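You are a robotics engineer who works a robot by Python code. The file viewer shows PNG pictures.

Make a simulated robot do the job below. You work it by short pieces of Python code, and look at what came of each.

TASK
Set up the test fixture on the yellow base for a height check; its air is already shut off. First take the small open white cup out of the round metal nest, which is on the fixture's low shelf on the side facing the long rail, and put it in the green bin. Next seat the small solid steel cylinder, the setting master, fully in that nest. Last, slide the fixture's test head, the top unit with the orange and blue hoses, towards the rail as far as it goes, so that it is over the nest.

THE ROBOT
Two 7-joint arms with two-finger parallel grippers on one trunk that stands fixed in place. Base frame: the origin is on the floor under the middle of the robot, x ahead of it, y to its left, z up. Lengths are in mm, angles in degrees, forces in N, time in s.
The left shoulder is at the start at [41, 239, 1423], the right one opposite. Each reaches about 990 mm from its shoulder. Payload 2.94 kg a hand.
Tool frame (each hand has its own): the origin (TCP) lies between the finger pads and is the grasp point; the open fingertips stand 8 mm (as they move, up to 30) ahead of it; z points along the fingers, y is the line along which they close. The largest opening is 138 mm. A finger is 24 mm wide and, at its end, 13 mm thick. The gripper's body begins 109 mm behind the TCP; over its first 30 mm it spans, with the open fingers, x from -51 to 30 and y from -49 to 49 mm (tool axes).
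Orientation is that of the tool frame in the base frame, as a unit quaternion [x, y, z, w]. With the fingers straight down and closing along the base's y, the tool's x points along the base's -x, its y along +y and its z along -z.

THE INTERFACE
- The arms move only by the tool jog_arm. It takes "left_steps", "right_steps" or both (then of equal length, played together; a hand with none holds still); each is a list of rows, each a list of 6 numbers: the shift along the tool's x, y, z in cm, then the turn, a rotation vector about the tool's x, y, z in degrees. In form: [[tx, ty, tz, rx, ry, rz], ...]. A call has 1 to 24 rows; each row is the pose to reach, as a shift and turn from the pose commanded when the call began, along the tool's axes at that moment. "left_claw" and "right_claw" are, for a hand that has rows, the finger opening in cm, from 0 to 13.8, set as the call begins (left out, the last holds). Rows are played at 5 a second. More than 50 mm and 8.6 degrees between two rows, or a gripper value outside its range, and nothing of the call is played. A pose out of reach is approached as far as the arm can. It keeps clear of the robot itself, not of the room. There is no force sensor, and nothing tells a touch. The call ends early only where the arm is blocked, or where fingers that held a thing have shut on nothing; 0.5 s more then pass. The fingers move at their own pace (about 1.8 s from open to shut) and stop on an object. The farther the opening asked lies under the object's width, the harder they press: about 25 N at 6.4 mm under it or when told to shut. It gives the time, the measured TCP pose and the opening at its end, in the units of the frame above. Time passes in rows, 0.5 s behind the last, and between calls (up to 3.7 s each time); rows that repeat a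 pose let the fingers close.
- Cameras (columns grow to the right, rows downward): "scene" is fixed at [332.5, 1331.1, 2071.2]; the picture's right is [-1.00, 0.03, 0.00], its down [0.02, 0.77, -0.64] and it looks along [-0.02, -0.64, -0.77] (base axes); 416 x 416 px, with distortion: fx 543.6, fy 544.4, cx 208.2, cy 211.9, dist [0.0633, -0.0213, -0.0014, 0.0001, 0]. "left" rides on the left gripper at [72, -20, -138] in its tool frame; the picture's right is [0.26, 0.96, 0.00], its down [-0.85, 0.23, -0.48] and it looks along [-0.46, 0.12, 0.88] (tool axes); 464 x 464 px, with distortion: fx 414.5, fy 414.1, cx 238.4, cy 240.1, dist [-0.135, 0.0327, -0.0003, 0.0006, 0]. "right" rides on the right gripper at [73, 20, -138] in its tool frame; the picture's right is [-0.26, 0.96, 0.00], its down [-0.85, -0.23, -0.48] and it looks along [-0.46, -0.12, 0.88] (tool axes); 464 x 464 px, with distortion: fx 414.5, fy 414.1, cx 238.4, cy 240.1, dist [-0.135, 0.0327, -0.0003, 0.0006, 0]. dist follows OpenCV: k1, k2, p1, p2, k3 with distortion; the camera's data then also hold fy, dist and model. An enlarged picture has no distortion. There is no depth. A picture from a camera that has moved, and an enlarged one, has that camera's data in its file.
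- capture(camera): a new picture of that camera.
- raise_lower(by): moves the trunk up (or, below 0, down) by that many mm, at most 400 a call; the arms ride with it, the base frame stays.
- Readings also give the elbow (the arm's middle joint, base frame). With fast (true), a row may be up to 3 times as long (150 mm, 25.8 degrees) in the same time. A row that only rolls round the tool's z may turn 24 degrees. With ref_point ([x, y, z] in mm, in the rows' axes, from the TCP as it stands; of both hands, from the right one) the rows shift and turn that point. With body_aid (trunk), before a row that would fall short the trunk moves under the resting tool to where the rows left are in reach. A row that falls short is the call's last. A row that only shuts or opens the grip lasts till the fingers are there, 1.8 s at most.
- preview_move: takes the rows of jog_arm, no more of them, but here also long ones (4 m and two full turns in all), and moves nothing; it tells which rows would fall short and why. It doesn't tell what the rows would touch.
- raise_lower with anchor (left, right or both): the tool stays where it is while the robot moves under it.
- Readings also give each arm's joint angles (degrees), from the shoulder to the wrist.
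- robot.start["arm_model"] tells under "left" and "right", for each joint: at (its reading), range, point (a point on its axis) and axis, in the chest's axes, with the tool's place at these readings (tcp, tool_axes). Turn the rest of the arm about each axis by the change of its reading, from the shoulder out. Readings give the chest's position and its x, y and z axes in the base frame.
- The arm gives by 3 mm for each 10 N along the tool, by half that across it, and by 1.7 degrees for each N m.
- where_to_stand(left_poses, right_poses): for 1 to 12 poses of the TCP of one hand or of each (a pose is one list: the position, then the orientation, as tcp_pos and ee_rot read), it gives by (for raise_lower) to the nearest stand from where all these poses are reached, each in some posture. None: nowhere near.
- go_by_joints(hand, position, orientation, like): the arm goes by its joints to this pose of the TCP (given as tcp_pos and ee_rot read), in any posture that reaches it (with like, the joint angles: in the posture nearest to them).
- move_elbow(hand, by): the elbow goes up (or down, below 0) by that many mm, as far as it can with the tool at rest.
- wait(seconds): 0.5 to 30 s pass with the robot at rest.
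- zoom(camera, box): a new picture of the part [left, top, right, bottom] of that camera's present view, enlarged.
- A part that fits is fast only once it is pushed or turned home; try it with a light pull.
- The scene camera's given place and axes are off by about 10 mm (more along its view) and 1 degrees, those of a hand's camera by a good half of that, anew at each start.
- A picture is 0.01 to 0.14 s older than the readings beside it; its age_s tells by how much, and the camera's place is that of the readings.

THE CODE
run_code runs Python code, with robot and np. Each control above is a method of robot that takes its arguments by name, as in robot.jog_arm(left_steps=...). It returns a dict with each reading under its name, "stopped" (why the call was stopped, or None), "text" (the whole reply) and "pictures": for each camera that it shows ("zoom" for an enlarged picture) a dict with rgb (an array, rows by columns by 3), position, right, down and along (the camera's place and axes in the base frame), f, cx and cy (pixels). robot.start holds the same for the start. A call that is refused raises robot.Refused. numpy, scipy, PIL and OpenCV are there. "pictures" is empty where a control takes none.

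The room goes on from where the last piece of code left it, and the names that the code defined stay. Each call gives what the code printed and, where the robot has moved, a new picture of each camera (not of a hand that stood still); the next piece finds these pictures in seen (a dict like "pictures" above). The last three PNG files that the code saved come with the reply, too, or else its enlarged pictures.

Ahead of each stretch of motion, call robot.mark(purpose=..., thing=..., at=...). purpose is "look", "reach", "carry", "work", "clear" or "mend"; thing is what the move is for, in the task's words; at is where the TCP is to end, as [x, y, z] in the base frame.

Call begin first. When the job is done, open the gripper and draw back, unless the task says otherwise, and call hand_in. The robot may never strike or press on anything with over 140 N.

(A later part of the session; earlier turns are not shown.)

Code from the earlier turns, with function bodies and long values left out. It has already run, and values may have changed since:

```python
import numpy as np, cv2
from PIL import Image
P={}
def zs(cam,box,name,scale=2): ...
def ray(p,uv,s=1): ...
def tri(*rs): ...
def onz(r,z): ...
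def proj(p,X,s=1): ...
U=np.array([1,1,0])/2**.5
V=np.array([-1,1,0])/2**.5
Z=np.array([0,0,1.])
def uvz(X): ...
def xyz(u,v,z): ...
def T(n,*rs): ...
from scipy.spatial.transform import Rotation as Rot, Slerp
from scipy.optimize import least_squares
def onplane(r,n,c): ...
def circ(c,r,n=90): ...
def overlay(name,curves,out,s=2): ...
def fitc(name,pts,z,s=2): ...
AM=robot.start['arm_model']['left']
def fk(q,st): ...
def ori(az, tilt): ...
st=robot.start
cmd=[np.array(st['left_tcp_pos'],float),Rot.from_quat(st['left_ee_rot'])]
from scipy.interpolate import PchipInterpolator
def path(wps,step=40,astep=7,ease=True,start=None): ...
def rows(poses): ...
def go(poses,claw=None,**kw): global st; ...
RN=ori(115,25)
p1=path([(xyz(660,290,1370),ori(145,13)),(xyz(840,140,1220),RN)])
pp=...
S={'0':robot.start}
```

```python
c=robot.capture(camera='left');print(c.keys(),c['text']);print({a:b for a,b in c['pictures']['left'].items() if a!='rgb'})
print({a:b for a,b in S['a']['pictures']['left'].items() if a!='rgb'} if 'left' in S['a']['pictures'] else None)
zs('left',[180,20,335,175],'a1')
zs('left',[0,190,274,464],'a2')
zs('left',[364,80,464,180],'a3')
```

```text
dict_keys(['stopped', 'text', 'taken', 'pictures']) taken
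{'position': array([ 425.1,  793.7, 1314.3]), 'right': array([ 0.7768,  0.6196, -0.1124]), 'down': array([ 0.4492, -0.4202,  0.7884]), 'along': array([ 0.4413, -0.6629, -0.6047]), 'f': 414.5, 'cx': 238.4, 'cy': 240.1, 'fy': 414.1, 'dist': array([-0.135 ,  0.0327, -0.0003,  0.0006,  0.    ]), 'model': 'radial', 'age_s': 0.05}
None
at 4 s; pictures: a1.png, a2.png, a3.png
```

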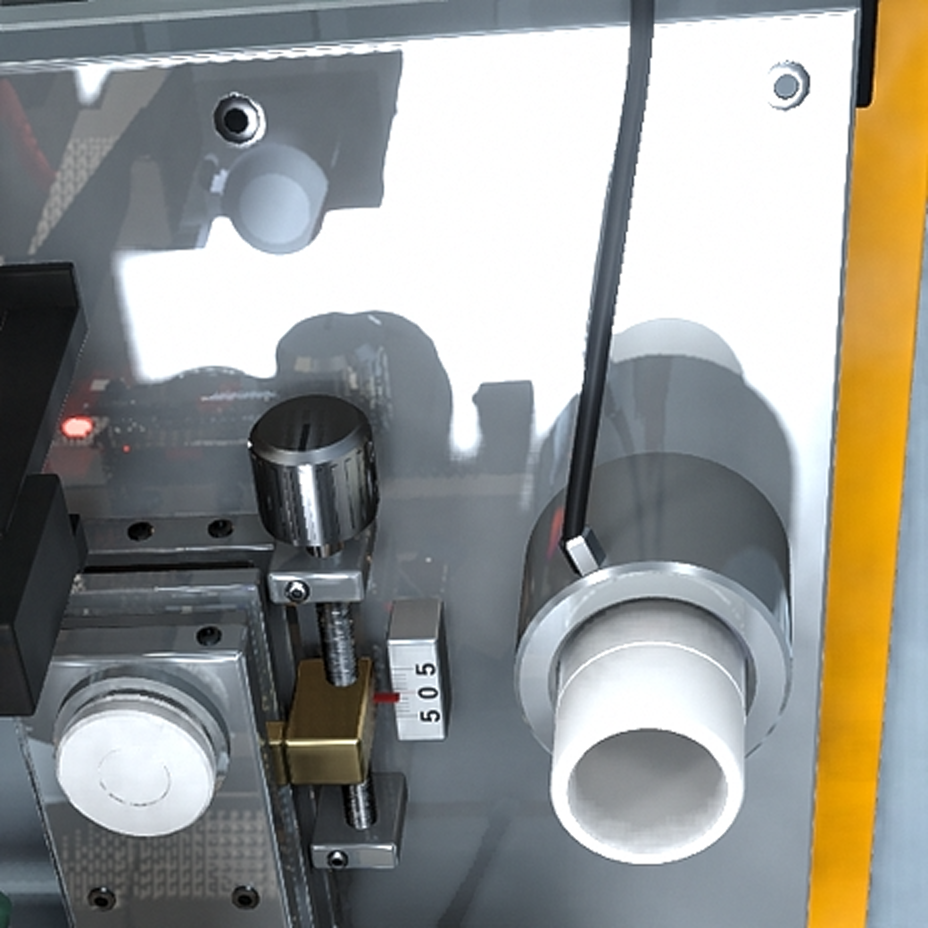

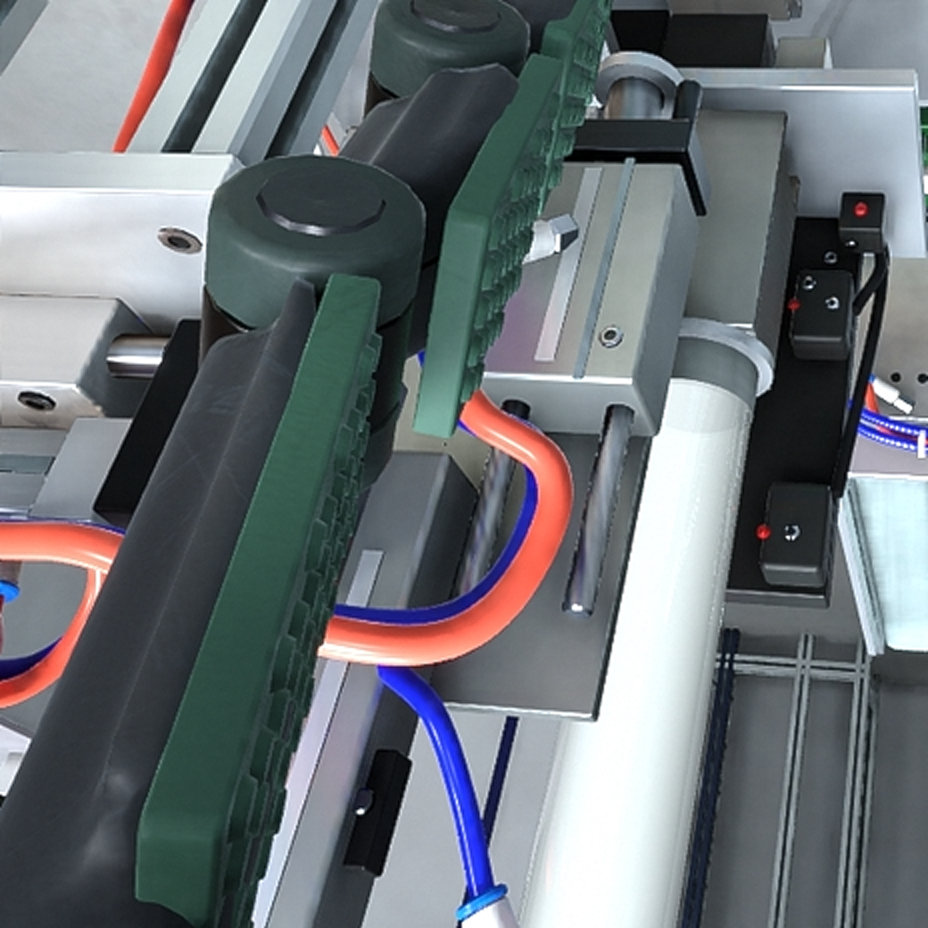

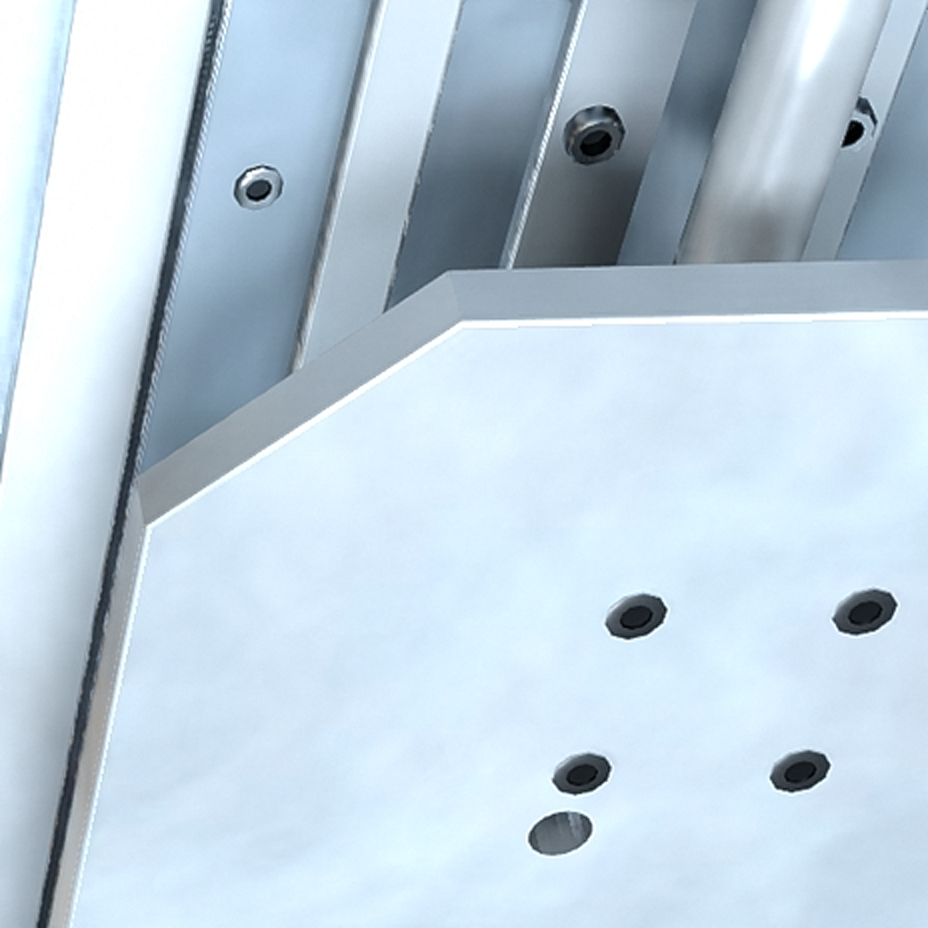

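```python
OBS={
'sh1':[('l1',512,501),('a1',236,119),('s2',682,139)],
'sh2':[('l1',609,624),('a1',786,86),('s2',553,245)],
'ph2':[('s5',176,769),('l4',770,434),('a2',180,240)],
'ph1':[('s5',431,579),('l4',567,225)],
'bh2':[('s5',204,570),('l4',578,461),('a2',36,401)],
'bh1':[('s5',332,477),('l4',468,356)],
'k1':[('s2',96,296),('l1',471,850),('a3',636,616)],
'k2':[('s2',43,337),('l1',502,883),('a3',865,611)],
'k3':[('s2',62,259),('l1',424,869),('a3',581,773)],
'k4':[('s2',8,299),('l1',455,902),('a3',800,770)],
'rs':[('s2',237,337),('a3',258,188)],
'cup':[('c1',388,284),('a1',647,796)],
'hs':[('s4',301,563),('a2',611,336)],
'rodb':[('s4',245,422),('l4',580,809),('a2',577,609)],
'master':[('m1',401,343),('l1',802,372)],
'cols':[('s3',225,773),('l3',658,225)],
'O':[('s2',631,415),('l1',657,400)],
'hcorner':[('s4',280,551),('a2',636,381)],
'ushelf':[('s4',112,802),('a2',915,84)],
}
VIEW={}
def viewof(n):
    if n in VIEW: return VIEW[n]
    p=P[n]['position']
    return 'scene' if p[2]>2000 else tuple(np.round(p,0))
CAL={'scene':np.zeros(6),'hand':np.zeros(6),'v':{}}
def corr(n,cal=None):
    cal=cal or CAL
    p=dict(P[n]);v=viewof(n)
    d=cal['scene'] if v=='scene' else cal['hand']+cal['v'].get(v,0)
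    R=Rot.from_matrix(np.array([p['right'],p['down'],p['along']]).T)
    p['position']=p['position']+R.apply(d[:3])
    M=(R*Rot.from_rotvec(np.radians(d[3:]))).as_matrix()
    p['right'],p['down'],p['along']=M.T
    return p
def fproj(p,X):
    c=np.array([p['right'],p['down'],p['along']])@(X-p['position'])
    return np.array([p['f']*c[0]/c[2]+p['cx'],p['f']*c[1]/c[2]+p['cy']])
def BA(extra=None,nx=0,x0e=[]):
    names=list(OBS);ims=sorted({o[0] for k in OBS for o in OBS[k]})
    views=sorted({viewof(n) for n in ims}-{'scene'})
    X0=np.array([tri(*[ray(o[0],o[1:],2) for o in OBS[k]])[0] for k in names])
    nv=len(views)
    def unpack(x): return {'scene':x[:6],'hand':x[6:12],'v':{v:x[12+6*i:18+6*i] for i,v in enumerate(views)}},dict(zip(names,x[12+6*nv+nx:].reshape(-1,3))),x[12+6*nv:12+6*nv+nx]
    def f(x):
        cal,X,xe=unpack(x);C={n:corr(n,cal) for n in ims}
        r=[]
        for k in names:
            for n,a,b in OBS[k]: r+=list((fproj(C[n],X[k])+.5)*2-.5-(a,b))
        r+=list(x[:6]/[8,8,15,.7,.7,.7])+list(x[6:12]/[4,4,6,.4,.4,.4])
        for v in views: r+=list(cal['v'][v]/[.4,.4,.4,.07,.07,.07])
        r+=[(X['sh1'][2]-X['sh2'][2])/.2,(X['ph1'][2]-X['ph2'][2])/.2]
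        if extra: r+=list(extra(cal,X,xe))
        return np.array(r)
    s=least_squares(f,np.r_[np.zeros(12+6*nv),x0e,X0.ravel()],loss='soft_l1',f_scale=2)
    cal,X,xe=unpack(s.x);CAL.update(cal)
    sd=np.sqrt(np.diag(np.linalg.inv(s.jac.T@s.jac)));_,SX,_=unpack(sd)
    print('rms',np.sqrt(np.mean(s.fun**2)).round(2),'max',np.abs(s.fun).max().round(1),'scene',cal['scene'].round(2),'hand',cal['hand'].round(2),'sd',sd[6:12].round(2),'xe',xe.round(2))
    for v in views: print(cal['v'][v].round(2))
    for k in names: print(k,X[k].round(1),uvz(X[k]),SX[k].round(1))
    return X
PT=BA()
zs('left',[130,150,200,220],'af1')
zs('left',[280,190,380,290],'af2')
```

```text
rms 0.72 max 5.3 scene [ -2.     3.77 -12.15  -0.23  -0.16  -0.21] hand [0.29 0.78 3.92 0.19 0.39 0.29] sd [2.85 3.64 4.27 0.12 0.21 0.21] xe []
[-0.01 -0.08  0.07  0.02  0.02  0.  ]
[ 0.01  0.09 -0.06 -0.02 -0.01  0.  ]
sh1 [489.7 628.  968.4] [790.3  97.8 968.4] [2.5 3.1 5.3]
sh2 [546.3 684.4 968.4] [870.2  97.7 968.4] [2.8 3.5 5.3]
ph2 [ 446.5  585.5 1206.2] [ 729.7   98.2 1206.2] [1.9 2.6 4.5]
ph1 [ 395.7  534.5 1206.3] [ 657.7   98.1 1206.3] [1.7 2.3 4.5]
bh2 [ 440.9  547.4 1224.4] [ 698.8   75.3 1224.4] [1.7 2.4 4.5]
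bh1 [ 415.5  521.8 1224.4] [ 662.8   75.1 1224.4] [1.6 2.3 4.5]
k1 [776.1 669.6 905.4] [1022.3  -75.3  905.4] [3.9 4.1 5.5]
k2 [797.4 690.9 905.2] [1052.4  -75.3  905.2] [4.1 4.3 5.5]
k3 [796.6 649.1 905.3] [1022.2 -104.3  905.3] [4.  4.1 5.5]
k4 [818.3 670.2 904.8] [1052.5 -104.7  904.8] [4.1 4.3 5.5]
rs [727.4 653.3 832.6] [976.3 -52.4 832.6] [3.9 4.  6.1]
cup [ 589.1  615.1 1026.2] [ 851.5   18.4 1026.2] [2.7 3.3 5.2]
hs [ 530.5  573.3 1181.7] [ 780.5   30.3 1181.7] [2.  2.9 4.6]
rodb [ 540.1  565.  1234.1] [ 781.4   17.6 1234.1] [1.9 2.7 4.5]
master [471.8 758.3 858.5] [869.8 202.5 858.5] [3.2 3.9 5.8]
cols [266.8 889.5 835. ] [817.6 440.3 835. ] [3.8 4.5 6. ]
O [524.5 701.7 832.9] [867.  125.3 832.9] [3.2 3.7 5.9]
hcorner [ 535.5  577.8 1191.7] [ 787.3   29.9 1191.7] [2.1 2.9 4.6]
ushelf [ 608.6  570.4 1060.9] [ 833.7  -27.  1060.9] [2.6 3.3 5.1]
at 4 s; pictures: af1.png, af2.png
```

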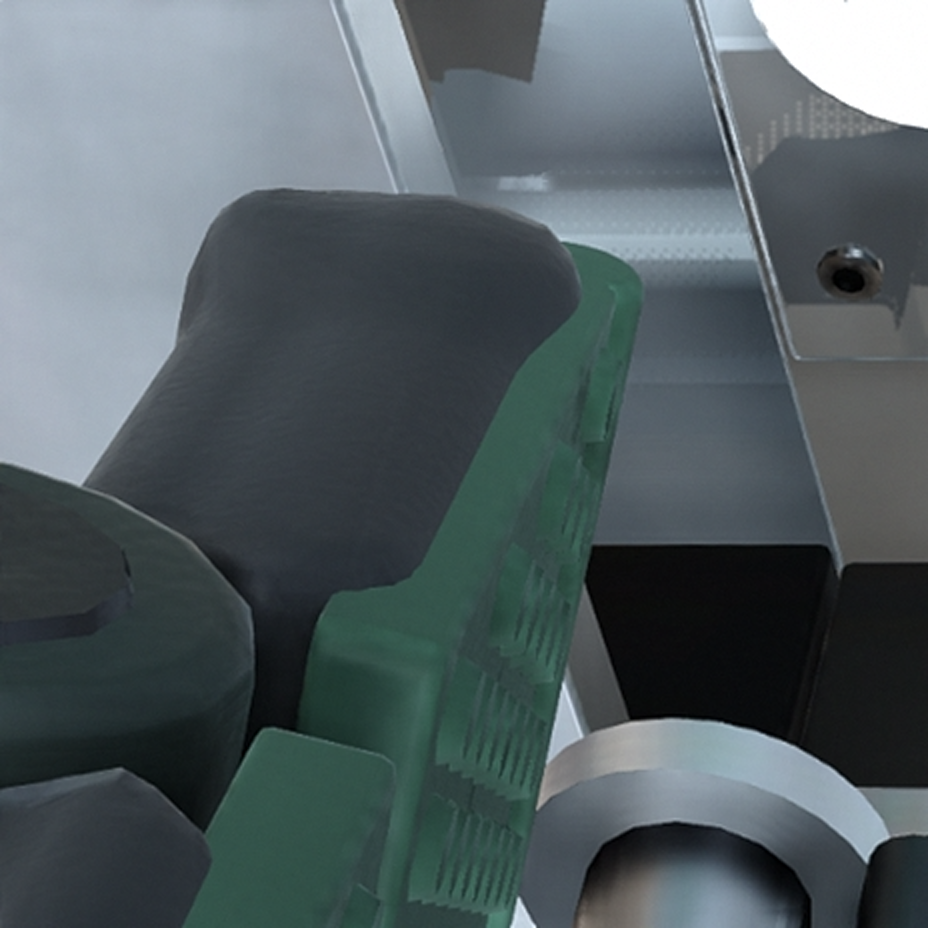

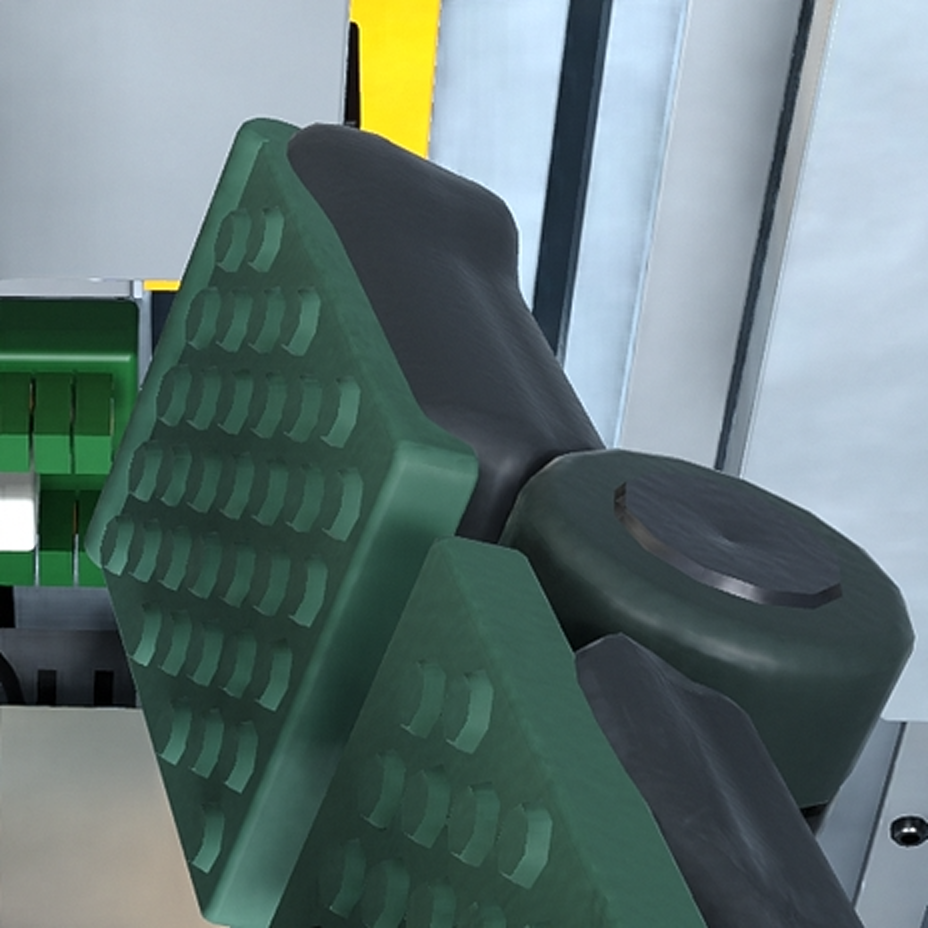

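```python
# nominal camera in tool frame
p0=P['left0'];R0=Rot.from_quat(robot.start['left_ee_rot'])
camR=R0.inv()*Rot.from_matrix(np.array([p0['right'],p0['down'],p0['along']]).T);camp=R0.inv().apply(p0['position']-robot.start['left_tcp_pos'])
print(camp,camR.as_matrix().T.round(4), robot.start['left_ee_rot'])
def toolpose(n):
    p=P[n];R=Rot.from_matrix(np.array([p['right'],p['down'],p['along']]).T)*camR.inv()
    return p['position']-R.apply(camp),R
tp=toolpose('a1');print(tp[0],cmd[0],np.degrees((cmd[1].inv()*tp[1]).as_rotvec()))
def tw(n,q): t,R=toolpose(n);return t+R.apply(q)
def undist(n,uv):
    p=P[n];o,d=ray(n,uv);return fproj(p,o+100*d)
l00=(undist('left0',(59,163))+.5)*2-.5
def fing(cal,X,xe):
    zt,L,hw,e,zt0=xe;w=55.7/2+e;w0=138.1/2+e
    ob=[('af1',(hw,-w,zt),(643,275),8),('af1',(hw,-w,zt-L),(447,648),8),('af2',(hw,w,zt),(243,116),6),('af2',(hw,w,zt-L),(400,445),6),('af2',(-hw,w,zt),(83,548),6),('af2',(-hw,w,zt-L),(205,922),6),
        ('l3',(hw,w0,zt0),(865,308),4),('l3',(-hw,w0,zt0),(751,522),4),('left0',(hw,-w0,zt0),l00,3)]
    r=[]
    for n,q,uv,s in ob: r+=list(((fproj(corr(n,cal),tw(n,q))+.5)*2-.5-uv)/s)
    r+=[(hw-12)/.5,(e-.3)/.5,(zt0-8)/1]
    return r
PT=BA(fing,5,[26,30,12,0,8])
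```

```text
[  72.54185496  -20.85495815 -138.3       ] [[ 0.2597  0.9657  0.002 ]
 [-0.8491  0.2293 -0.4759]
 [-0.46    0.1218  0.8795]] [-0.001, 1.0, 0.0, 0.0]
[ 496.11260039  689.99653495 1219.28977991] [ 494.97474683  692.96464556 1220.        ] [0.1097971  0.13683305 0.04546037]
rms 0.87 max 5.3 scene [ -1.96   4.12 -15.52  -0.27  -0.14  -0.16] hand [1.39 0.16 3.21 0.2  0.37 0.35] sd [0.49 0.65 1.3  0.1  0.12 0.11] xe [28.44 32.92 11.99  0.9   7.87]
[ 0.13 -0.17 -0.03  0.    0.03  0.01]
[-0.12  0.18  0.04  0.   -0.01  0.  ]
sh1 [490.  628.9 967.1] [791.2  98.2 967.1] [0.8 1.1 1.5]
sh2 [546.9 685.4 967.1] [871.3  98.  967.1] [0.8 1.1 1.5]
ph2 [ 446.7  586.2 1205.6] [ 730.3   98.6 1205.6] [0.5 0.8 1.1]
ph1 [ 395.6  535.1 1205.7] [ 658.1   98.6 1205.7] [0.5 0.7 1.1]
bh2 [ 440.9  548.  1223.8] [ 699.3   75.7 1223.8] [0.4 0.8 1.1]
bh1 [ 415.5  522.3 1223.9] [ 663.1   75.5 1223.9] [0.5 0.7 1.2]
k1 [777.5 670.4 903.9] [1023.8  -75.7  903.9] [1.5 1.6 2. ]
k2 [798.8 691.7 903.7] [1053.9  -75.7  903.7] [1.6 1.7 2. ]
k3 [797.9 649.7 903.8] [1023.7 -104.8  903.8] [1.6 1.7 2. ]
k4 [819.7 671.  903.3] [1054.1 -105.2  903.3] [1.6 1.7 2. ]
rs [728.6 654.1 830.8] [977.7 -52.7 830.8] [1.7 1.7 2.7]
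cup [ 589.8  615.8 1025. ] [ 852.4   18.4 1025. ] [0.9 1.3 1.9]
hs [ 530.8  573.9 1181. ] [ 781.1   30.5 1181. ] [0.6 1.2 1.3]
rodb [ 540.4  565.5 1233.6] [ 782.1   17.7 1233.6] [0.5 1.  1.2]
master [472.3 759.6 856.9] [871.1 203.2 856.9] [1.1 1.3 1.8]
cols [266.8 891.4 833.4] [819.  441.7 833.4] [1.4 1.2 2.1]
O [525.1 702.8 831.1] [868.2 125.7 831.1] [1.2 1.4 2. ]
hcorner [ 535.9  578.4 1191.1] [ 787.9   30.1 1191.1] [0.7 1.3 1.3]
ushelf [ 609.2  570.9 1059.8] [ 834.5  -27.1 1059.8] [1.  1.6 1.9]
at 4 s; pictures: none, as the robot has not moved
```

```python
camp=np.array([72.3,-20.2,-138.3])
def sync(n):
    P[n]=robot.capture(camera='left')['pictures']['left']
    t,R=toolpose(n);print('sync',t.round(1),'diff',(t-cmd[0]).round(1),np.degrees((cmd[1].inv()*R).as_rotvec()).round(2))
    cmd[0],cmd[1]=t,R
sync('a0')
def gpose(axis_xy,zc,R): return np.array([*axis_xy[:2],zc])-R.apply([0,0,15])
G=gpose(PT['cup'],1022.5,RN);print(G)
pre=G+RN.apply([0,0,-20])+[0,0,28]
robot.mark(purpose='reach',thing='small open white cup',at=G.tolist())
go(path([(pre,RN)],step=35))
sync('b0')
zs('left',[150,130,330,310],'b1')
zs('left',[100,0,400,150],'b2')
```

```text
sync [ 495.4  689.9 1219.2] diff [ 0.5 -3.  -0.8] [0.11 0.14 0.05]
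[ 587.07730264  621.49807987 1036.09461681]
stopped None
time: 5.7
left_tcp_pos: [583.1, 630.1, 1082.6]
left_ee_rot: [0.524, 0.824, -0.116, 0.183]
left_gripper_width: 55.7
left_joint angles: [83.8, 39.5, 130.4, 57.7, 92.0, 92.4, 34.4]
left_elbow: [380.0, 418.6, 1401.8]
right_tcp_pos: [511.2, 0.6, 1372.3]
right_ee_rot: [0.0, 1.0, 0.0, -0.001]
right_gripper_width: 138.1
right_joint angles: [103.5, 37.9, -66.9, 76.5, -74.6, 104.3, -116.5]
right_elbow: [392.0, -311.7, 1537.8]
left joints allow a turn about the tool's z of: [210.0, -130.0]
trunk travel left (down, up): [-561.0, 173.0]
chest position: [2.7, 1.2, 1391.2]
chest axes: [[1.0, 0.0, -0.0083], [0.0, 1.0, -0.0003], [0.0083, 0.0003, 1.0]]
uvz [ 857.9   33.2 1082.6] err [-0.4  0.9  0.4] [-0.07 -0.02 -0.08] elbow uvz [ 564.7   27.3 1401.8]
sync [ 584.   628.9 1081.9] diff [ 0.5 -0.3 -0.3] [-0.17  0.01 -0.26]
at 6 s; pictures: scene, left, b1.png, b2.png
```

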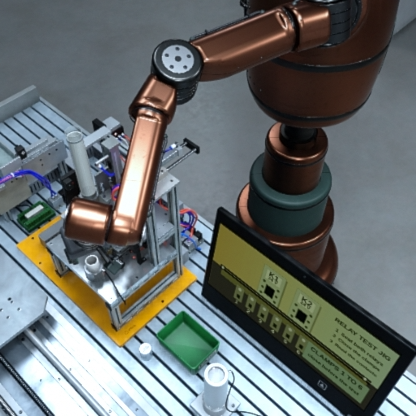

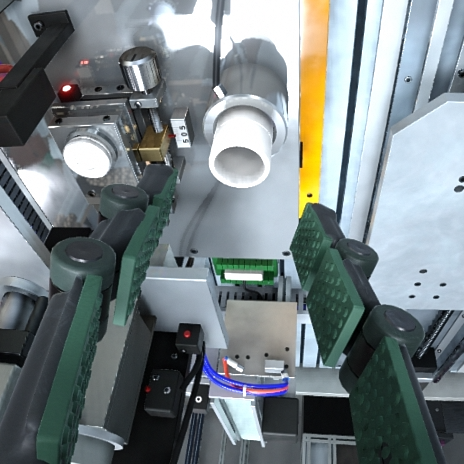

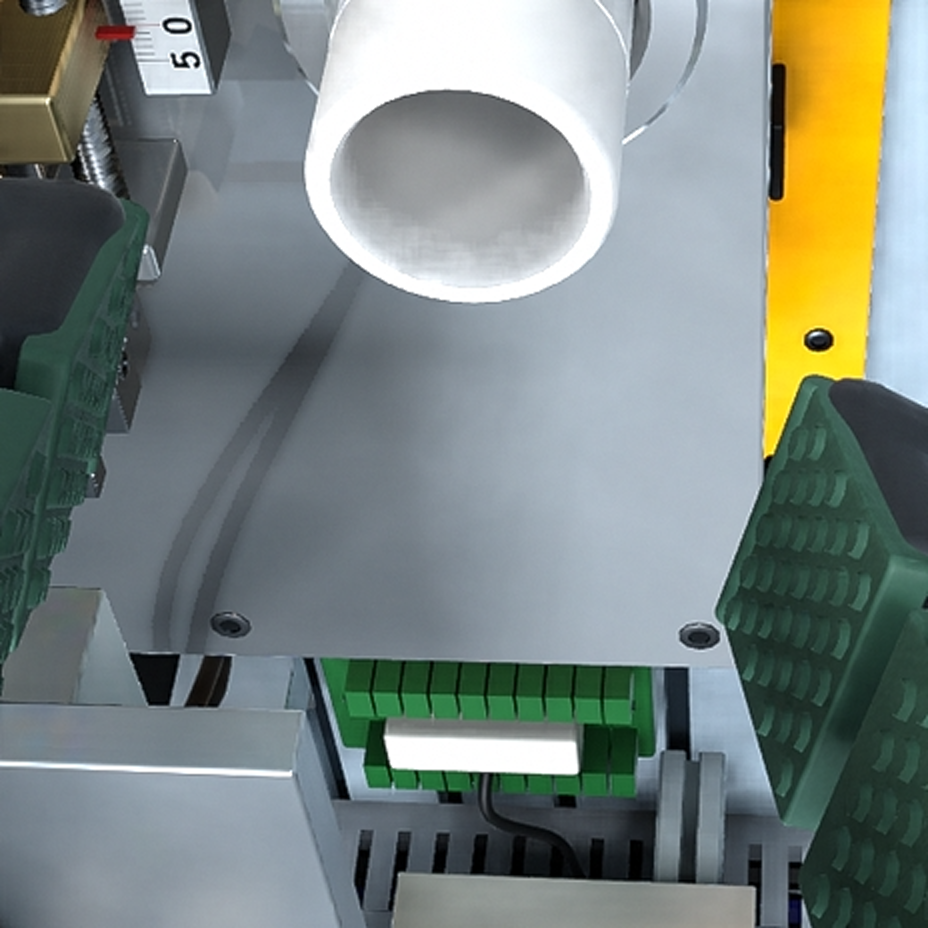

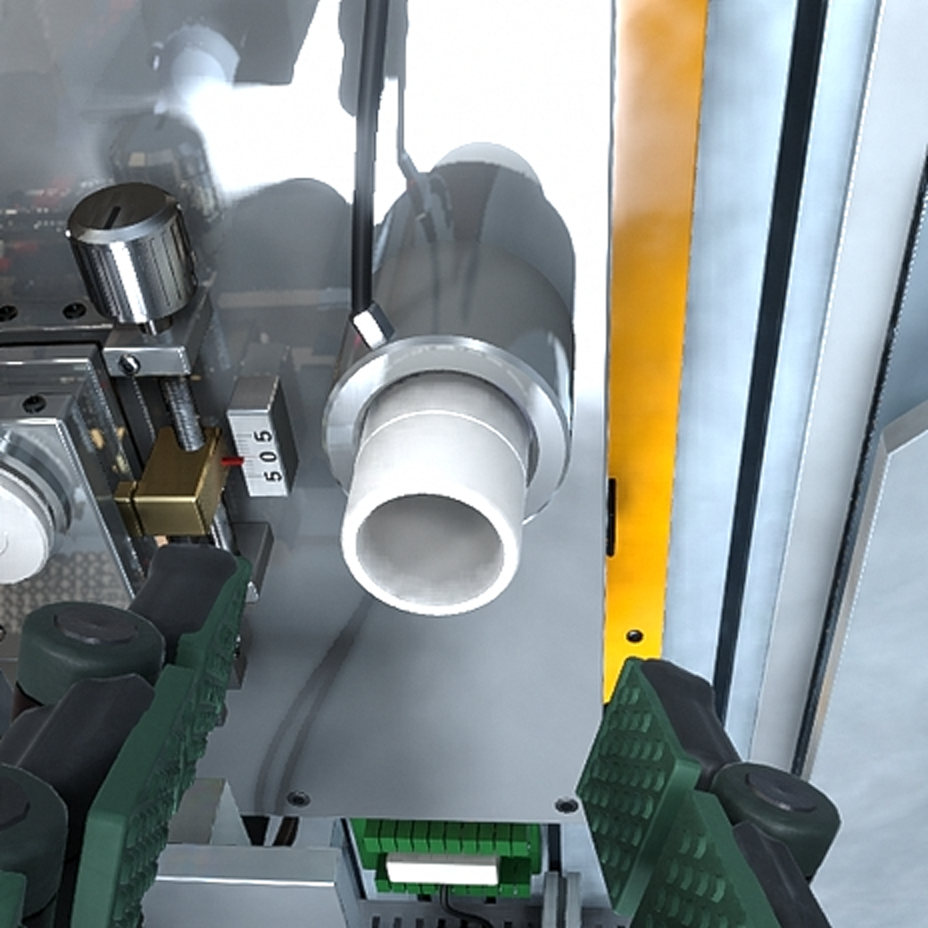

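```python
S['b']=st
lo,hi=np.array(AM['range']).T
def ik(p,R,q0,j3=None,st_=None):
    st_=st_ or st
    def f(q):
        t,M,_=fk(q,st_)
        r=np.r_[t-p,3*np.degrees((R.inv()*Rot.from_matrix(M)).as_rotvec()),0.003*(q-q0)]
        return np.r_[r,q[2]-j3] if j3 is not None else r
    s=least_squares(f,np.clip(q0,lo+.1,hi-.1),bounds=(lo,hi))
    return s.x,np.linalg.norm(s.fun[:6])
q=np.array(st['left_joint angles']);t,M,pts=fk(q,st);print(t,[uvz(x) for x in pts])
for nm,(p,R) in dict(cup=(G,RN),bin=(xyz(786,265,873),ori(165,25)),master=(xyz(866,205,870),ori(200,25))).items():
    qq=q.copy()
    print(nm)
    for j3 in (146,140,130,115,100,60,20,-20,-60,-90,-110,-130,-146):
        qq,e=ik(p,R,qq,j3);pts=fk(qq,st)[2]
        if e>1:
            for tr in ([80,50,j3,60,-70,90,30],[80,50,j3,60,70,-90,-140],[80,50,j3,60,-20,60,0]):
                q2,e2=ik(p,R,np.array(tr,float),j3)
                if e2<e: qq,e=q2,e2
            pts=fk(qq,st)[2]
        print(' ',qq.round(0),round(e,1),'elb',uvz(pts[3]),'wr',uvz(pts[5]))
zs('scene',[40,20,260,280],'sb')
```

```text
[ 582.12158808  629.79163919 1083.01013413] [array([ 140.1,  108.5, 1391.2]), array([ 203.8,  141.2, 1409.6]), array([ 308. ,   99.3, 1410.7]), array([ 562.2,   28.8, 1401.1]), array([ 668.7,   62.5, 1373.3]), array([ 894. ,  136.4, 1315.7]), array([ 886. ,  114.4, 1265.9])]
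cup
  [ 84.  44. 146.  54.  80.  81.  36.] 0.0 elb [ 568.4   50.5 1405.2] wr [ 891.8  126.4 1269. ]
  [ 82.  41. 140.  55.  87.  85.  35.] 0.0 elb [ 565.1   39.8 1390.5] wr [ 891.8  126.4 1269. ]
  [ 78.  37. 130.  55.  98.  91.  35.] 0.0 elb [ 559.2   28.2 1362.1] wr [ 891.8  126.4 1269. ]
  [ 70.  33. 115.  54. 115. 100.  38.] 0.0 elb [ 550.3   27.6 1316. ] wr [ 891.8  126.4 1269. ]
  [ 62.  32. 100.  51. 133. 106.  45.] 0.0 elb [ 543.3   46.7 1274.6] wr [ 891.8  126.4 1269. ]
  [  57.   34.   60.   39.   -4. -108. -107.] 0.0 elb [ 544.6   63.3 1266.6] wr [ 891.7  126.4 1269. ]
  [  40.   45.   20.   51.   48. -106.  -86.] 0.0 elb [ 537.6  155.7 1228.5] wr [ 891.7  126.4 1269. ]
  [ 38.  64. -20.  55.  90. -88. -77.] 0.0 elb [ 550.8  237.4 1289.6] wr [ 891.7  126.4 1269. ]
  [ 52.  74. -60.  53. 118. -73. -82.] 0.0 elb [ 565.2  239.8 1364.1] wr [ 891.7  126.4 1269. ]
  [ 67.  74. -90.  50. 138. -67. -89.] 0.0 elb [ 573.   214.2 1404.3] wr [ 891.7  126.4 1269. ]
  [  76.   72. -110.   47.  153.  -65.  -96.] 0.0 elb [ 576.7  187.4 1423.1] wr [ 891.7  126.4 1269. ]
  [  72.   72. -130.   39.   -3.   67.   64.] 0.0 elb [ 574.4  206.2 1401.1] wr [ 891.8  126.4 1269. ]
  [  78.   70. -146.   42.   10.   66.   59.] 0.0 elb [ 576.5  190.3 1417.4] wr [ 891.8  126.4 1269. ]
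bin
  [ 60.  40. 146.  77. 123.  78.  41.] 0.0 elb [ 550.2   94.8 1265.5] wr [ 731.7  359.1 1105.9]
  [ 57.  36. 140.  76. 129.  83.  45.] 0.0 elb [ 537.1   89.2 1237.4] wr [ 731.7  359.1 1105.9]
  [ 50.  31. 130.  75. 140.  89.  52.] 0.0 elb [ 512.3   91.3 1193.2] wr [ 731.7  359.1 1105.9]
  [ 39.  26. 115.  72. 157.  95.  63.] 0.0 elb [ 473.7  116.7 1139.3] wr [ 731.7  359.1 1105.9]
  [  42.   28.  100.   63.  -20.  -93. -100.] 0.0 elb [ 494.   107.  1164.3] wr [ 731.6  359.  1105.9]
  [ 15.  27.  60.  72.  25. -95. -70.] 0.0 elb [ 406.5  216.  1086.2] wr [ 731.6  359.1 1105.9]
  [-10.  50.  20.  77.  68. -69. -44.] 0.0 elb [ 378.8  392.  1161.1] wr [ 731.6  359.1 1105.9]
  [-11.  79. -20.  78. 105. -37. -42.] 0.0 elb [ 444.6  427.1 1310.3] wr [ 731.6  359.1 1105.9]
  [ 13.  90. -60.  75. 136. -26. -58.] 0.0 elb [ 492.5  386.6 1370. ] wr [ 731.6  359.1 1105.9]
  [ 36.  90. -90.  71. 160. -25. -75.] 0.0 elb [ 517.2  353.1 1389.1] wr [ 731.6  359.  1105.9]
  [  36.   90. -110.   73.   28.   25.   60.] 0.0 elb [ 511.6  361.5 1385.7] wr [ 731.7  359.1 1105.9]
  [  50.   89. -130.   75.   44.   26.   49.] 0.0 elb [ 527.5  336.  1398.3] wr [ 731.7  359.1 1105.9]
  [  61.   85. -146.   77.   58.   29.   40.] 0.0 elb [ 542.1  308.  1405.5] wr [ 731.7  359.1 1105.9]
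master
  [ 66.  33. 146.  74. 130.  57.  78.] 0.0 elb [ 540.7   35.8 1276.7] wr [ 767.6  250.9 1102.9]
  [ 63.  30. 140.  73. 134.  61.  82.] 0.0 elb [ 529.3   30.8 1253.1] wr [ 767.6  250.9 1102.9]
  [ 57.  25. 130.  72. 141.  66.  89.] 0.0 elb [ 509.3   31.4 1214.7] wr [ 767.6  250.9 1102.9]
  [ 48.  21. 115.  71. 152.  73. 100.] 0.0 elb [ 479.7   50.6 1163.7] wr [ 767.6  250.9 1102.9]
  [ 38.  20. 100.  68. 164.  76. 111.] 0.0 elb [ 453.8   86.7 1124.9] wr [ 767.6  250.9 1103. ]
  [ 27.  22.  60.  65.   3. -78. -36.] 0.0 elb [ 434.3  132.4 1101.3] wr [ 767.5  250.9 1102.9]
  [  6.  40.  20.  72.  37. -68.  -6.] 0.0 elb [ 413.1  289.9 1115.5] wr [ 767.5  250.9 1102.9]
  [  2.  67. -20.  75.  63. -43.  18.] 0.0 elb [ 459.3  375.6 1236.9] wr [ 767.5  250.9 1102.9]
  [ 19.  81. -60.  77.  75. -24.  31.] 0.0 elb [ 505.5  358.8 1323.2] wr [ 767.5  250.9 1102.9]
  [ 37.  84. -90.  77.  78. -13.  39.] 0.0 elb [ 529.2  329.6 1359.5] wr [ 767.5  250.9 1102.9]
  [  50.   84. -110.   77.   78.   -6.   46.] 0.0 elb [ 542.4  306.2 1377. ] wr [ 767.5  250.9 1102.9]
  [  66.   78. -130.   73.  132.   -3.    2.] 0.6 elb [ 563.7  251.9 1396.3] wr [ 768.1  251.7 1102.9]
  [  71.   75. -146.   76.  101.    8.   40.] 0.0 elb [ 568.9  232.7 1401.4] wr [ 767.5  250.9 1102.9]
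at 6 s; pictures: sb.png
```

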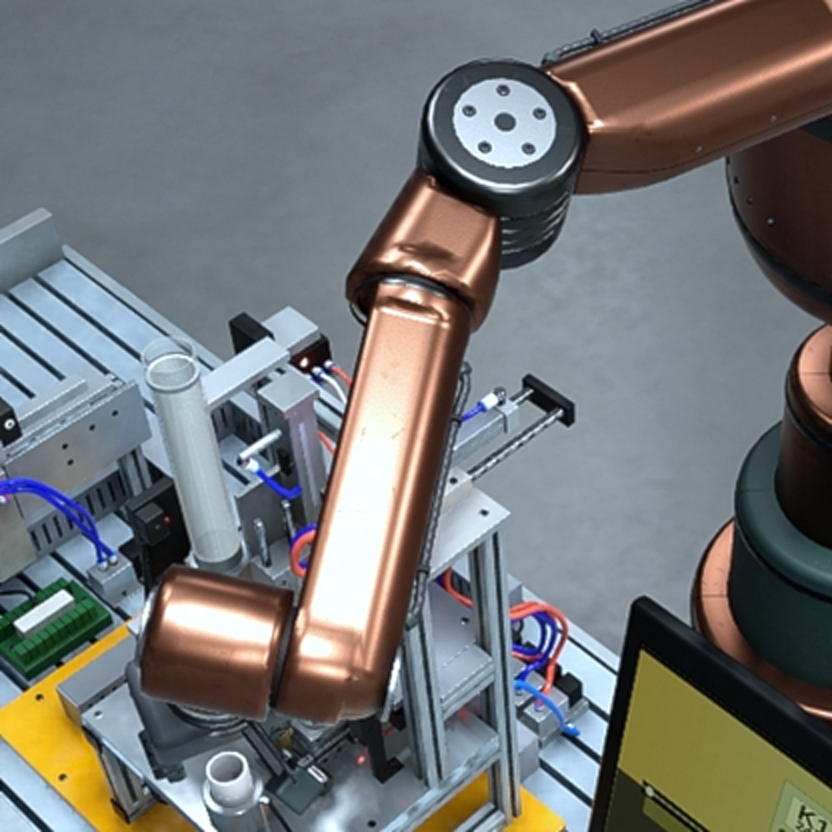

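```python
def cray(n,uv): return ray(corr(n),uv,2)
def poly(pts,n=30):
    pts=np.array(pts,float);return np.concatenate([np.linspace(a,b,n) for a,b in zip(pts[:-1],pts[1:])])
L=poly([(245,758),(300,752),(370,720),(440,692),(500,683),(560,697),(650,740),(730,780),(780,825),(800,880),(830,925)],10)
Lr=[cray('l2',p) for p in L]
for uv in [(90,103),(150,125),(220,175),(280,240),(303,310),(285,370),(240,430),(195,500),(130,565),(60,595)]:
    r=cray('s5',uv);b=min((tri(r,x) for x in Lr),key=lambda a:a[1][0]);print(uv,uvz(b[0]),b[1])
for n,uv,v in [('cap',(303,170),30),('cap2',(382,123),30),('fit',(205,282),18)]: print(n,uvz(onplane(cray('s4',uv),V,v)))
T('fit ring',cray('s4',(240,303)),cray('a2',(483,903)))
T('sensor screw',cray('s4',(314,292)),cray('a2',(364,802)))
OBS['cup'].append(('b1',461,186))
OBS['ss1']=[('a1',296,591),('b2',128,363)]
OBS['ss2']=[('a1',209,636),('b2',35,404)]
OBS['zero']=[('a1',428,693),('b1',178,25),('c1',622,228)]
OBS['ushelf'].append(('b1',295,773))
OBS['ys']=[('s2',199,66),('b1',818,340)]
PT=BA(fing,5,[26,30,12,0,8])
```

```text
(90, 103) [ 638.   -24.5 1248.6] [0.1, 0.1]
(150, 125) [ 637.4   -5.4 1254.4] [0.1, 0.1]
(220, 175) [ 637.2   16.4 1254. ] [0.2, 0.2]
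(280, 240) [ 640.5   38.5 1251.2] [0.4, 0.4]
(303, 310) [ 650.    55.2 1249.4] [0.0, 0.0]
(285, 370) [ 665.    65.9 1250. ] [0.0, 0.0]
(240, 430) [ 681.4   69.7 1247.8] [0.3, 0.3]
(195, 500) [ 702.3   79.2 1249.6] [0.1, 0.1]
(130, 565) [ 725.1   85.5 1252.7] [0.0, 0.0]
(60, 595) [ 731.8   69.8 1237.3] [0.0, 0.0]
cap [ 754.3   30.  1324. ]
cap2 [ 726.2   30.  1322.4]
fit [ 784.9   18.  1294.4]
fit ring [ 534.4  566.2 1284.2] uvz [ 778.2   22.5 1284.2] [0.2, 0.2]
sensor screw [ 516.6  549.1 1270.9] uvz [ 753.6   23.  1270.9] [0.3, 0.3]
rms 0.91 max 6.8 scene [ -2.39   3.49 -13.32  -0.29  -0.11  -0.2 ] hand [ 0.82 -0.15  3.54  0.18  0.39  0.3 ] sd [0.38 0.63 1.22 0.09 0.1  0.1 ] xe [27.94 32.75 11.94  0.77  7.92]
[ 0.1  -0.21 -0.02  0.01  0.04 -0.  ]
[-0.2   0.26 -0.15  0.   -0.01  0.01]
[ 0.1  -0.05  0.19 -0.01 -0.02  0.  ]
sh1 [489.4 628.7 967.6] [790.6  98.5 967.6] [0.6 0.9 1.3]
sh2 [546.1 685.2 967.6] [870.6  98.3 967.6] [0.7 0.9 1.3]
ph2 [ 446.2  586.  1205.6] [ 729.9   98.8 1205.6] [0.4 0.7 1.1]
ph1 [ 395.3  534.9 1205.7] [ 657.7   98.8 1205.7] [0.4 0.6 1.1]
bh2 [ 440.5  547.8 1223.8] [ 698.9   75.9 1223.8] [0.4 0.6 1.1]
bh1 [ 415.2  522.2 1223.9] [ 662.8   75.7 1223.9] [0.4 0.6 1.1]
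k1 [776.  670.4 904.8] [1022.8  -74.7  904.8] [1.2 1.3 1.6]
k2 [797.2 691.7 904.7] [1052.8  -74.6  904.7] [1.3 1.3 1.6]
k3 [796.4 649.8 904.8] [1022.7 -103.7  904.8] [1.3 1.4 1.6]
k4 [818.2 671.  904.3] [1053.  -104.   904.3] [1.3 1.4 1.6]
rs [727.3 654.1 832. ] [976.8 -51.7 832. ] [1.3 1.3 2.1]
cup [ 588.9  615.6 1025.1] [ 851.8   18.9 1025.1] [0.7 1.  1.4]
hs [ 530.2  573.9 1181.2] [ 780.7   30.9 1181.2] [0.6 1.1 1.3]
rodb [ 539.9  565.5 1233.7] [ 781.6   18.1 1233.7] [0.4 0.8 1.1]
master [471.5 759.2 857.6] [870.3 203.4 857.6] [0.9 1.  1.6]
cols [266.3 890.7 834. ] [818.1 441.5 834. ] [1.2 1.1 1.9]
O [524.2 702.6 831.9] [867.5 126.1 831.9] [1.  1.1 1.7]
hcorner [ 535.3  578.4 1191.2] [ 787.5   30.4 1191.2] [0.7 1.2 1.3]
ushelf [ 606.8  573.6 1064.2] [ 834.6  -23.5 1064.2] [0.7 1.2 1.3]
ss1 [538.8 583.3 988.6] [793.5  31.5 988.6] [0.7 1.2 1.7]
ss2 [ 528.4  576.9 1004.3] [ 781.6   34.3 1004.3] [0.6 1.1 1.6]
zero [572.  576.8 979.7] [812.3   3.4 979.7] [0.8 1.3 1.9]
ys [775.8 486.  828.7] [ 892.3 -204.9  828.7] [1.8 2.1 2.7]
at 6 s; pictures: none, as the robot has not moved
```

```python
OBS['ushelf']=OBS['ushelf'][:1]+OBS['ushelf'][2:]
def box(u0,u1,v0,v1,z0,z1,s=8):
    g=np.stack(np.meshgrid(*[np.linspace(a,b,max(2,int((b-a)/s)+1)) for a,b in((u0,u1),(v0,v1),(z0,z1))]),-1).reshape(-1,3)
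    return g@np.array([U,V,Z])
OB=dict(plate=box(643,743,20,116,1195,1206),posts=box(646,742,86,111,968,1198),cyl=box(592,730,36,86,1200,1260),endp=box(545,650,36,86,1200,1224),
 hose=box(632,792,-30,90,1225,1262),head=box(724,756,3,32,1200,1326),headf=box(750,790,5,32,1095,1300),tube=box(750,796,-82,-36,1060,1325),ushelf=box(740,836,-100,-23,1055,1066),
 mon=np.concatenate([box(585+(1132-z)*.215-(25 if z<1080 else 0),603+(1132-z)*.215,184,690,z,z+1) for z in np.arange(1132,830,-10)]),
 col=np.concatenate([circ(xyz(843,410,z),29,24) for z in np.arange(993,820,-10)]))
def seg(a,b,X):
    d=b-a;t=np.clip((X-a)@d/(d@d),0,1);return np.linalg.norm(X-a-t[:,None]*d,axis=1)
def cyl(a,b,r,X):
    d=b-a;L=np.linalg.norm(d);d=d/L;t=(X-a)@d;rad=np.linalg.norm(X-a-t[:,None]*d,axis=1)-r;ax=np.maximum(-t,t-L)
    return np.hypot(np.maximum(rad,0),np.maximum(ax,0))+np.minimum(np.maximum(rad,ax),0)
def axes(q,st):
    Rm=np.eye(3);o=[]
    for i in range(7):
        a=np.array(AM['axis'][i]);o.append(Rm@a);Rm=Rm@Rot.from_rotvec(a*np.radians(q[i]-AM['at'][i])).as_matrix()
    return np.array(o)@np.array(st['chest axes'])
print(axes(q,st).round(2))
sg=np.sign(axes(q,st)[5]@V)
def links(q,st):
    t,M,p=fk(q,st);A=axes(q,st)
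    return dict(upper=(p[2],p[3],50),elbow=(p[3]-55*A[3],p[3]+55*A[3],42),j5=(p[3],p[4],42),fore=(p[4],p[5]+sg*62*A[5],38),wrist=(p[5]-sg*40*A[5],p[5]+sg*90*A[5],42),flange=(p[5],t-109*M[:,2],57),cam=(t+M@[60,-20,-125],t+M@[90,-20,-165],25))
def clear(q,st,k=3):
    r=sorted((round(float(cyl(a,b,rad,X).min())),ln,on) for ln,(a,b,rad) in links(q,st).items() for on,X in OB.items())
    return r[:k]
def sim(poses,q,st,start):
    out=[];q=np.array(q,float);pp,Rp=start
    for p,R in poses:
        for it in range(12):
            t,M,pt=fk(q,st);A=axes(q,st)
            J=np.r_[np.cross(A,t-pt).T/1000,A.T*.3]
            e=np.r_[(p-t)/1000,.3*(R*Rot.from_matrix(M).inv()).as_rotvec()]
            e*=min(1,.012/np.linalg.norm(e))
            fr=np.ones(7)
            for _ in range(2):
                Jf=J*fr;dq=np.degrees(Jf.T@np.linalg.solve(Jf@Jf.T+1e-5*np.eye(6),e))
                fr*=((q+dq<hi-2)&(q+dq>lo+2))
            q=q+dq
        out.append(q.copy())
    return out
s00=(np.array(robot.start['left_tcp_pos']),R0)
qa=sim(p1,robot.start['left_joint angles'],st,s00)[-1];print('sim a',qa.round(0),S['a']['left_joint angles'])
print('sim b',sim(path([(pre,RN)],start=p1[-1]),S['a']['left_joint angles'],st,p1[-1])[-1].round(0),q)
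print('now',clear(q,st));qg=sim([(G,RN)],q,st,cmd)[-1];print('grasp',qg.round(0),clear(qg,st))
def stz(dz): return {'chest axes':st['chest axes'],'chest position':np.array(st['chest position'])+[0,0,dz]}
for dz in (0,40,70):
  for nm,xy,zc,az,ti in [('nest',PT['cup'],1022,115,25),('nest',PT['cup'],1022,115,20),('bin',xyz(786,265,0),857,135,25),('bin',xyz(790,265,0),857,150,25),('m',PT['master'],855,180,20),('m',PT['master'],855,185,15),('m',PT['master'],855,185,25)]:
    R=ori(az,ti);p=gpose(xy,zc,R)
    for j3 in (125,140):
        qq,e=ik(p,R,q,j3,stz(dz));print(dz,nm,az,ti,qq.round(0),round(e,1),clear(qq,stz(dz)))
cur=[]
for a,b,r in links(q,st).values():
    d=(b-a)/np.linalg.norm(b-a);e1=np.cross(d,[.3,.2,1]);e1/=np.linalg.norm(e1);e2=np.cross(d,e1);tt=np.linspace(0,6.28,60)[:,None]
    cur+=[c+r*(np.cos(tt)*e1+np.sin(tt)*e2) for c in (a,b)]
P['sbc']=corr('sb');overlay('sbc',cur,'ov.png')
```

```text
[[-0.   -0.96 -0.3 ]
 [ 0.12 -0.29  0.95]
 [-0.92 -0.39 -0.01]
 [-0.15  0.34  0.93]
 [-0.19 -0.93  0.31]
 [-0.96  0.11 -0.24]
 [-0.18  0.38  0.91]]
sim a [102.  54. 130.  63.  69.  95.  29.] [102.5, 53.1, 129.1, 63.4, 68.9, 95.0, 28.0]
sim b [ 89.  45. 142.  57.  78.  85.  35.] [ 83.8  39.5 130.4  57.7  92.   92.4  34.4]
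now [(28, 'fore', 'head'), (29, 'flange', 'hose'), (40, 'flange', 'headf')]
grasp [ 80.  38. 133.  55.  94.  89.  35.] [(5, 'fore', 'hose'), (12, 'fore', 'cyl'), (16, 'fore', 'head')]
0 nest 115 25 [ 76.  35. 125.  55. 104.  94.  36.] 0.0 [(-6, 'fore', 'hose'), (-2, 'fore', 'cyl'), (15, 'fore', 'head')]
0 nest 115 25 [ 82.  41. 140.  55.  87.  85.  35.] 0.0 [(13, 'fore', 'hose'), (21, 'fore', 'head'), (22, 'fore', 'cyl')]
0 nest 115 20 [ 79.  33. 125.  59.  99.  90.  35.] 0.0 [(-4, 'fore', 'hose'), (0, 'fore', 'head'), (5, 'fore', 'cyl')]
0 nest 115 20 [ 86.  39. 140.  59.  83.  80.  35.] 0.0 [(10, 'fore', 'head'), (10, 'fore', 'hose'), (25, 'flange', 'headf')]
0 bin 135 25 [ 42.  39. 125.  55. 135.  96.  35.] 0.0 [(-22, 'fore', 'mon'), (-17, 'j5', 'mon'), (9, 'flange', 'col')]
0 bin 135 25 [ 51.  44. 140.  57. 117.  88.  28.] 0.0 [(9, 'flange', 'col'), (12, 'fore', 'mon'), (15, 'j5', 'mon')]
0 bin 150 25 [ 44.  34. 125.  64. 141.  94.  45.] 0.0 [(-35, 'fore', 'mon'), (-15, 'j5', 'mon'), (2, 'elbow', 'endp')]
0 bin 150 25 [ 53.  40. 140.  66. 123.  86.  36.] 0.0 [(-4, 'elbow', 'endp'), (2, 'fore', 'mon'), (8, 'j5', 'endp')]
0 m 180 20 [ 53.  31. 125.  62. 135.  74.  80.] 0.0 [(-30, 'j5', 'endp'), (-27, 'elbow', 'endp'), (-5, 'j5', 'cyl')]
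0 m 180 20 [ 61.  36. 140.  63. 122.  66.  72.] 0.0 [(-26, 'j5', 'endp'), (-25, 'j5', 'cyl'), (-24, 'elbow', 'endp')]
0 m 185 15 [ 55.  31. 125.  61. 128.  71.  88.] 0.0 [(-37, 'j5', 'endp'), (-25, 'elbow', 'endp'), (-21, 'j5', 'cyl')]
0 m 185 15 [ 63.  36. 140.  62. 114.  62.  81.] 0.0 [(-33, 'j5', 'cyl'), (-23, 'j5', 'endp'), (-15, 'fore', 'plate')]
0 m 185 25 [ 52.  28. 125.  66. 144.  75.  80.] 0.0 [(-20, 'j5', 'endp'), (-19, 'elbow', 'endp'), (-13, 'fore', 'mon')]
0 m 185 25 [ 60.  33. 140.  68. 131.  67.  71.] 0.0 [(-40, 'j5', 'endp'), (-25, 'j5', 'cyl'), (-23, 'elbow', 'endp')]
40 nest 115 25 [ 70.  35. 125.  50. 108.  92.  38.] 0.0 [(-1, 'fore', 'hose'), (3, 'fore', 'cyl'), (19, 'j5', 'hose')]
40 nest 115 25 [ 76.  40. 140.  50.  91.  84.  36.] 0.0 [(15, 'fore', 'hose'), (24, 'fore', 'cyl'), (25, 'fore', 'head')]
40 nest 115 20 [ 74.  33. 125.  55. 104.  89.  37.] 0.0 [(-1, 'fore', 'hose'), (6, 'fore', 'head'), (7, 'fore', 'cyl')]
40 nest 115 20 [ 80.  38. 140.  55.  87.  79.  36.] 0.0 [(11, 'fore', 'hose'), (13, 'fore', 'head'), (25, 'flange', 'headf')]
40 bin 135 25 [ 37.  40. 125.  44. 140.  90.  39.] 0.0 [(-18, 'fore', 'mon'), (-1, 'j5', 'mon'), (9, 'flange', 'col')]
40 bin 135 25 [ 43.  44. 140.  47. 122.  85.  32.] 0.0 [(8, 'fore', 'mon'), (9, 'flange', 'col'), (21, 'j5', 'mon')]
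40 bin 150 25 [ 39.  35. 125.  55. 145.  89.  48.] 0.0 [(-33, 'fore', 'mon'), (-3, 'j5', 'mon'), (20, 'flange', 'col')]
40 bin 150 25 [ 47.  39. 140.  58. 128.  83.  40.] 0.0 [(-3, 'fore', 'mon'), (17, 'j5', 'mon'), (20, 'flange', 'col')]
40 m 180 20 [ 48.  31. 125.  53. 138.  70.  82.] 0.0 [(-11, 'j5', 'endp'), (-8, 'elbow', 'endp'), (-2, 'fore', 'mon')]
40 m 180 20 [ 55.  36. 140.  55. 125.  64.  75.] 0.0 [(-10, 'elbow', 'endp'), (-8, 'j5', 'endp'), (-3, 'j5', 'cyl')]
40 m 185 15 [ 50.  32. 125.  52. 131.  68.  91.] 0.0 [(-21, 'j5', 'endp'), (-9, 'elbow', 'endp'), (0, 'j5', 'cyl')]
40 m 185 15 [ 57.  36. 140.  54. 117.  60.  85.] 0.0 [(-12, 'j5', 'cyl'), (-10, 'elbow', 'endp'), (-6, 'j5', 'endp')]
40 m 185 25 [ 47.  28. 125.  58. 147.  70.  82.] 0.0 [(-22, 'fore', 'mon'), (-12, 'j5', 'endp'), (-11, 'elbow', 'endp')]
40 m 185 25 [ 54.  33. 140.  60. 134.  64.  74.] 0.0 [(-23, 'j5', 'endp'), (-8, 'elbow', 'endp'), (-6, 'j5', 'cyl')]
70 nest 115 25 [ 66.  36. 125.  44. 111.  91.  40.] 0.0 [(5, 'fore', 'hose'), (9, 'fore', 'cyl'), (24, 'j5', 'hose')]
70 nest 115 25 [ 71.  40. 140.  45.  95.  84.  38.] 0.0 [(18, 'fore', 'hose'), (26, 'fore', 'cyl'), (32, 'fore', 'head')]
70 nest 115 20 [ 70.  33. 125.  51. 107.  87.  38.] 0.0 [(2, 'fore', 'hose'), (10, 'fore', 'cyl'), (12, 'fore', 'head')]
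70 nest 115 20 [ 75.  38. 140.  51.  91.  79.  37.] 0.0 [(12, 'fore', 'hose'), (17, 'fore', 'head'), (25, 'flange', 'headf')]
70 bin 135 25 [ 31.  43. 125.  31. 143.  84.  43.] 0.0 [(-9, 'fore', 'mon'), (9, 'flange', 'col'), (22, 'j5', 'mon')]
70 bin 135 25 [ 36.  45. 140.  35. 126.  81.  38.] 0.0 [(6, 'fore', 'mon'), (9, 'flange', 'col'), (23, 'cam', 'col')]
70 bin 150 25 [ 35.  36. 125.  47. 147.  85.  50.] 0.0 [(-27, 'fore', 'mon'), (14, 'j5', 'mon'), (20, 'flange', 'col')]
70 bin 150 25 [ 42.  39. 140.  50. 132.  80.  43.] 0.0 [(-4, 'fore', 'mon'), (20, 'flange', 'col'), (26, 'j5', 'mon')]
70 m 180 20 [ 43.  33. 125.  44. 140.  66.  85.] 0.0 [(3, 'fore', 'mon'), (15, 'j5', 'endp'), (20, 'elbow', 'endp')]
70 m 180 20 [ 49.  36. 140.  47. 127.  61.  79.] 0.0 [(11, 'elbow', 'endp'), (14, 'j5', 'endp'), (18, 'j5', 'plate')]
70 m 185 15 [ 45.  33. 125.  44. 132.  64.  94.] 0.0 [(8, 'j5', 'endp'), (17, 'elbow', 'endp'), (19, 'fore', 'mon')]
70 m 185 15 [ 51.  37. 140.  46. 118.  58.  89.] 0.0 [(7, 'elbow', 'endp'), (10, 'fore', 'plate'), (10, 'j5', 'cyl')]
70 m 185 25 [ 43.  29. 125.  50. 149.  66.  84.] 0.0 [(-18, 'fore', 'mon'), (8, 'j5', 'endp'), (10, 'elbow', 'endp')]
70 m 185 25 [ 49.  33. 140.  52. 136.  61.  76.] 0.0 [(-3, 'j5', 'endp'), (6, 'fore', 'mon'), (8, 'elbow', 'endp')]
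at 6 s; pictures: ov.png
```

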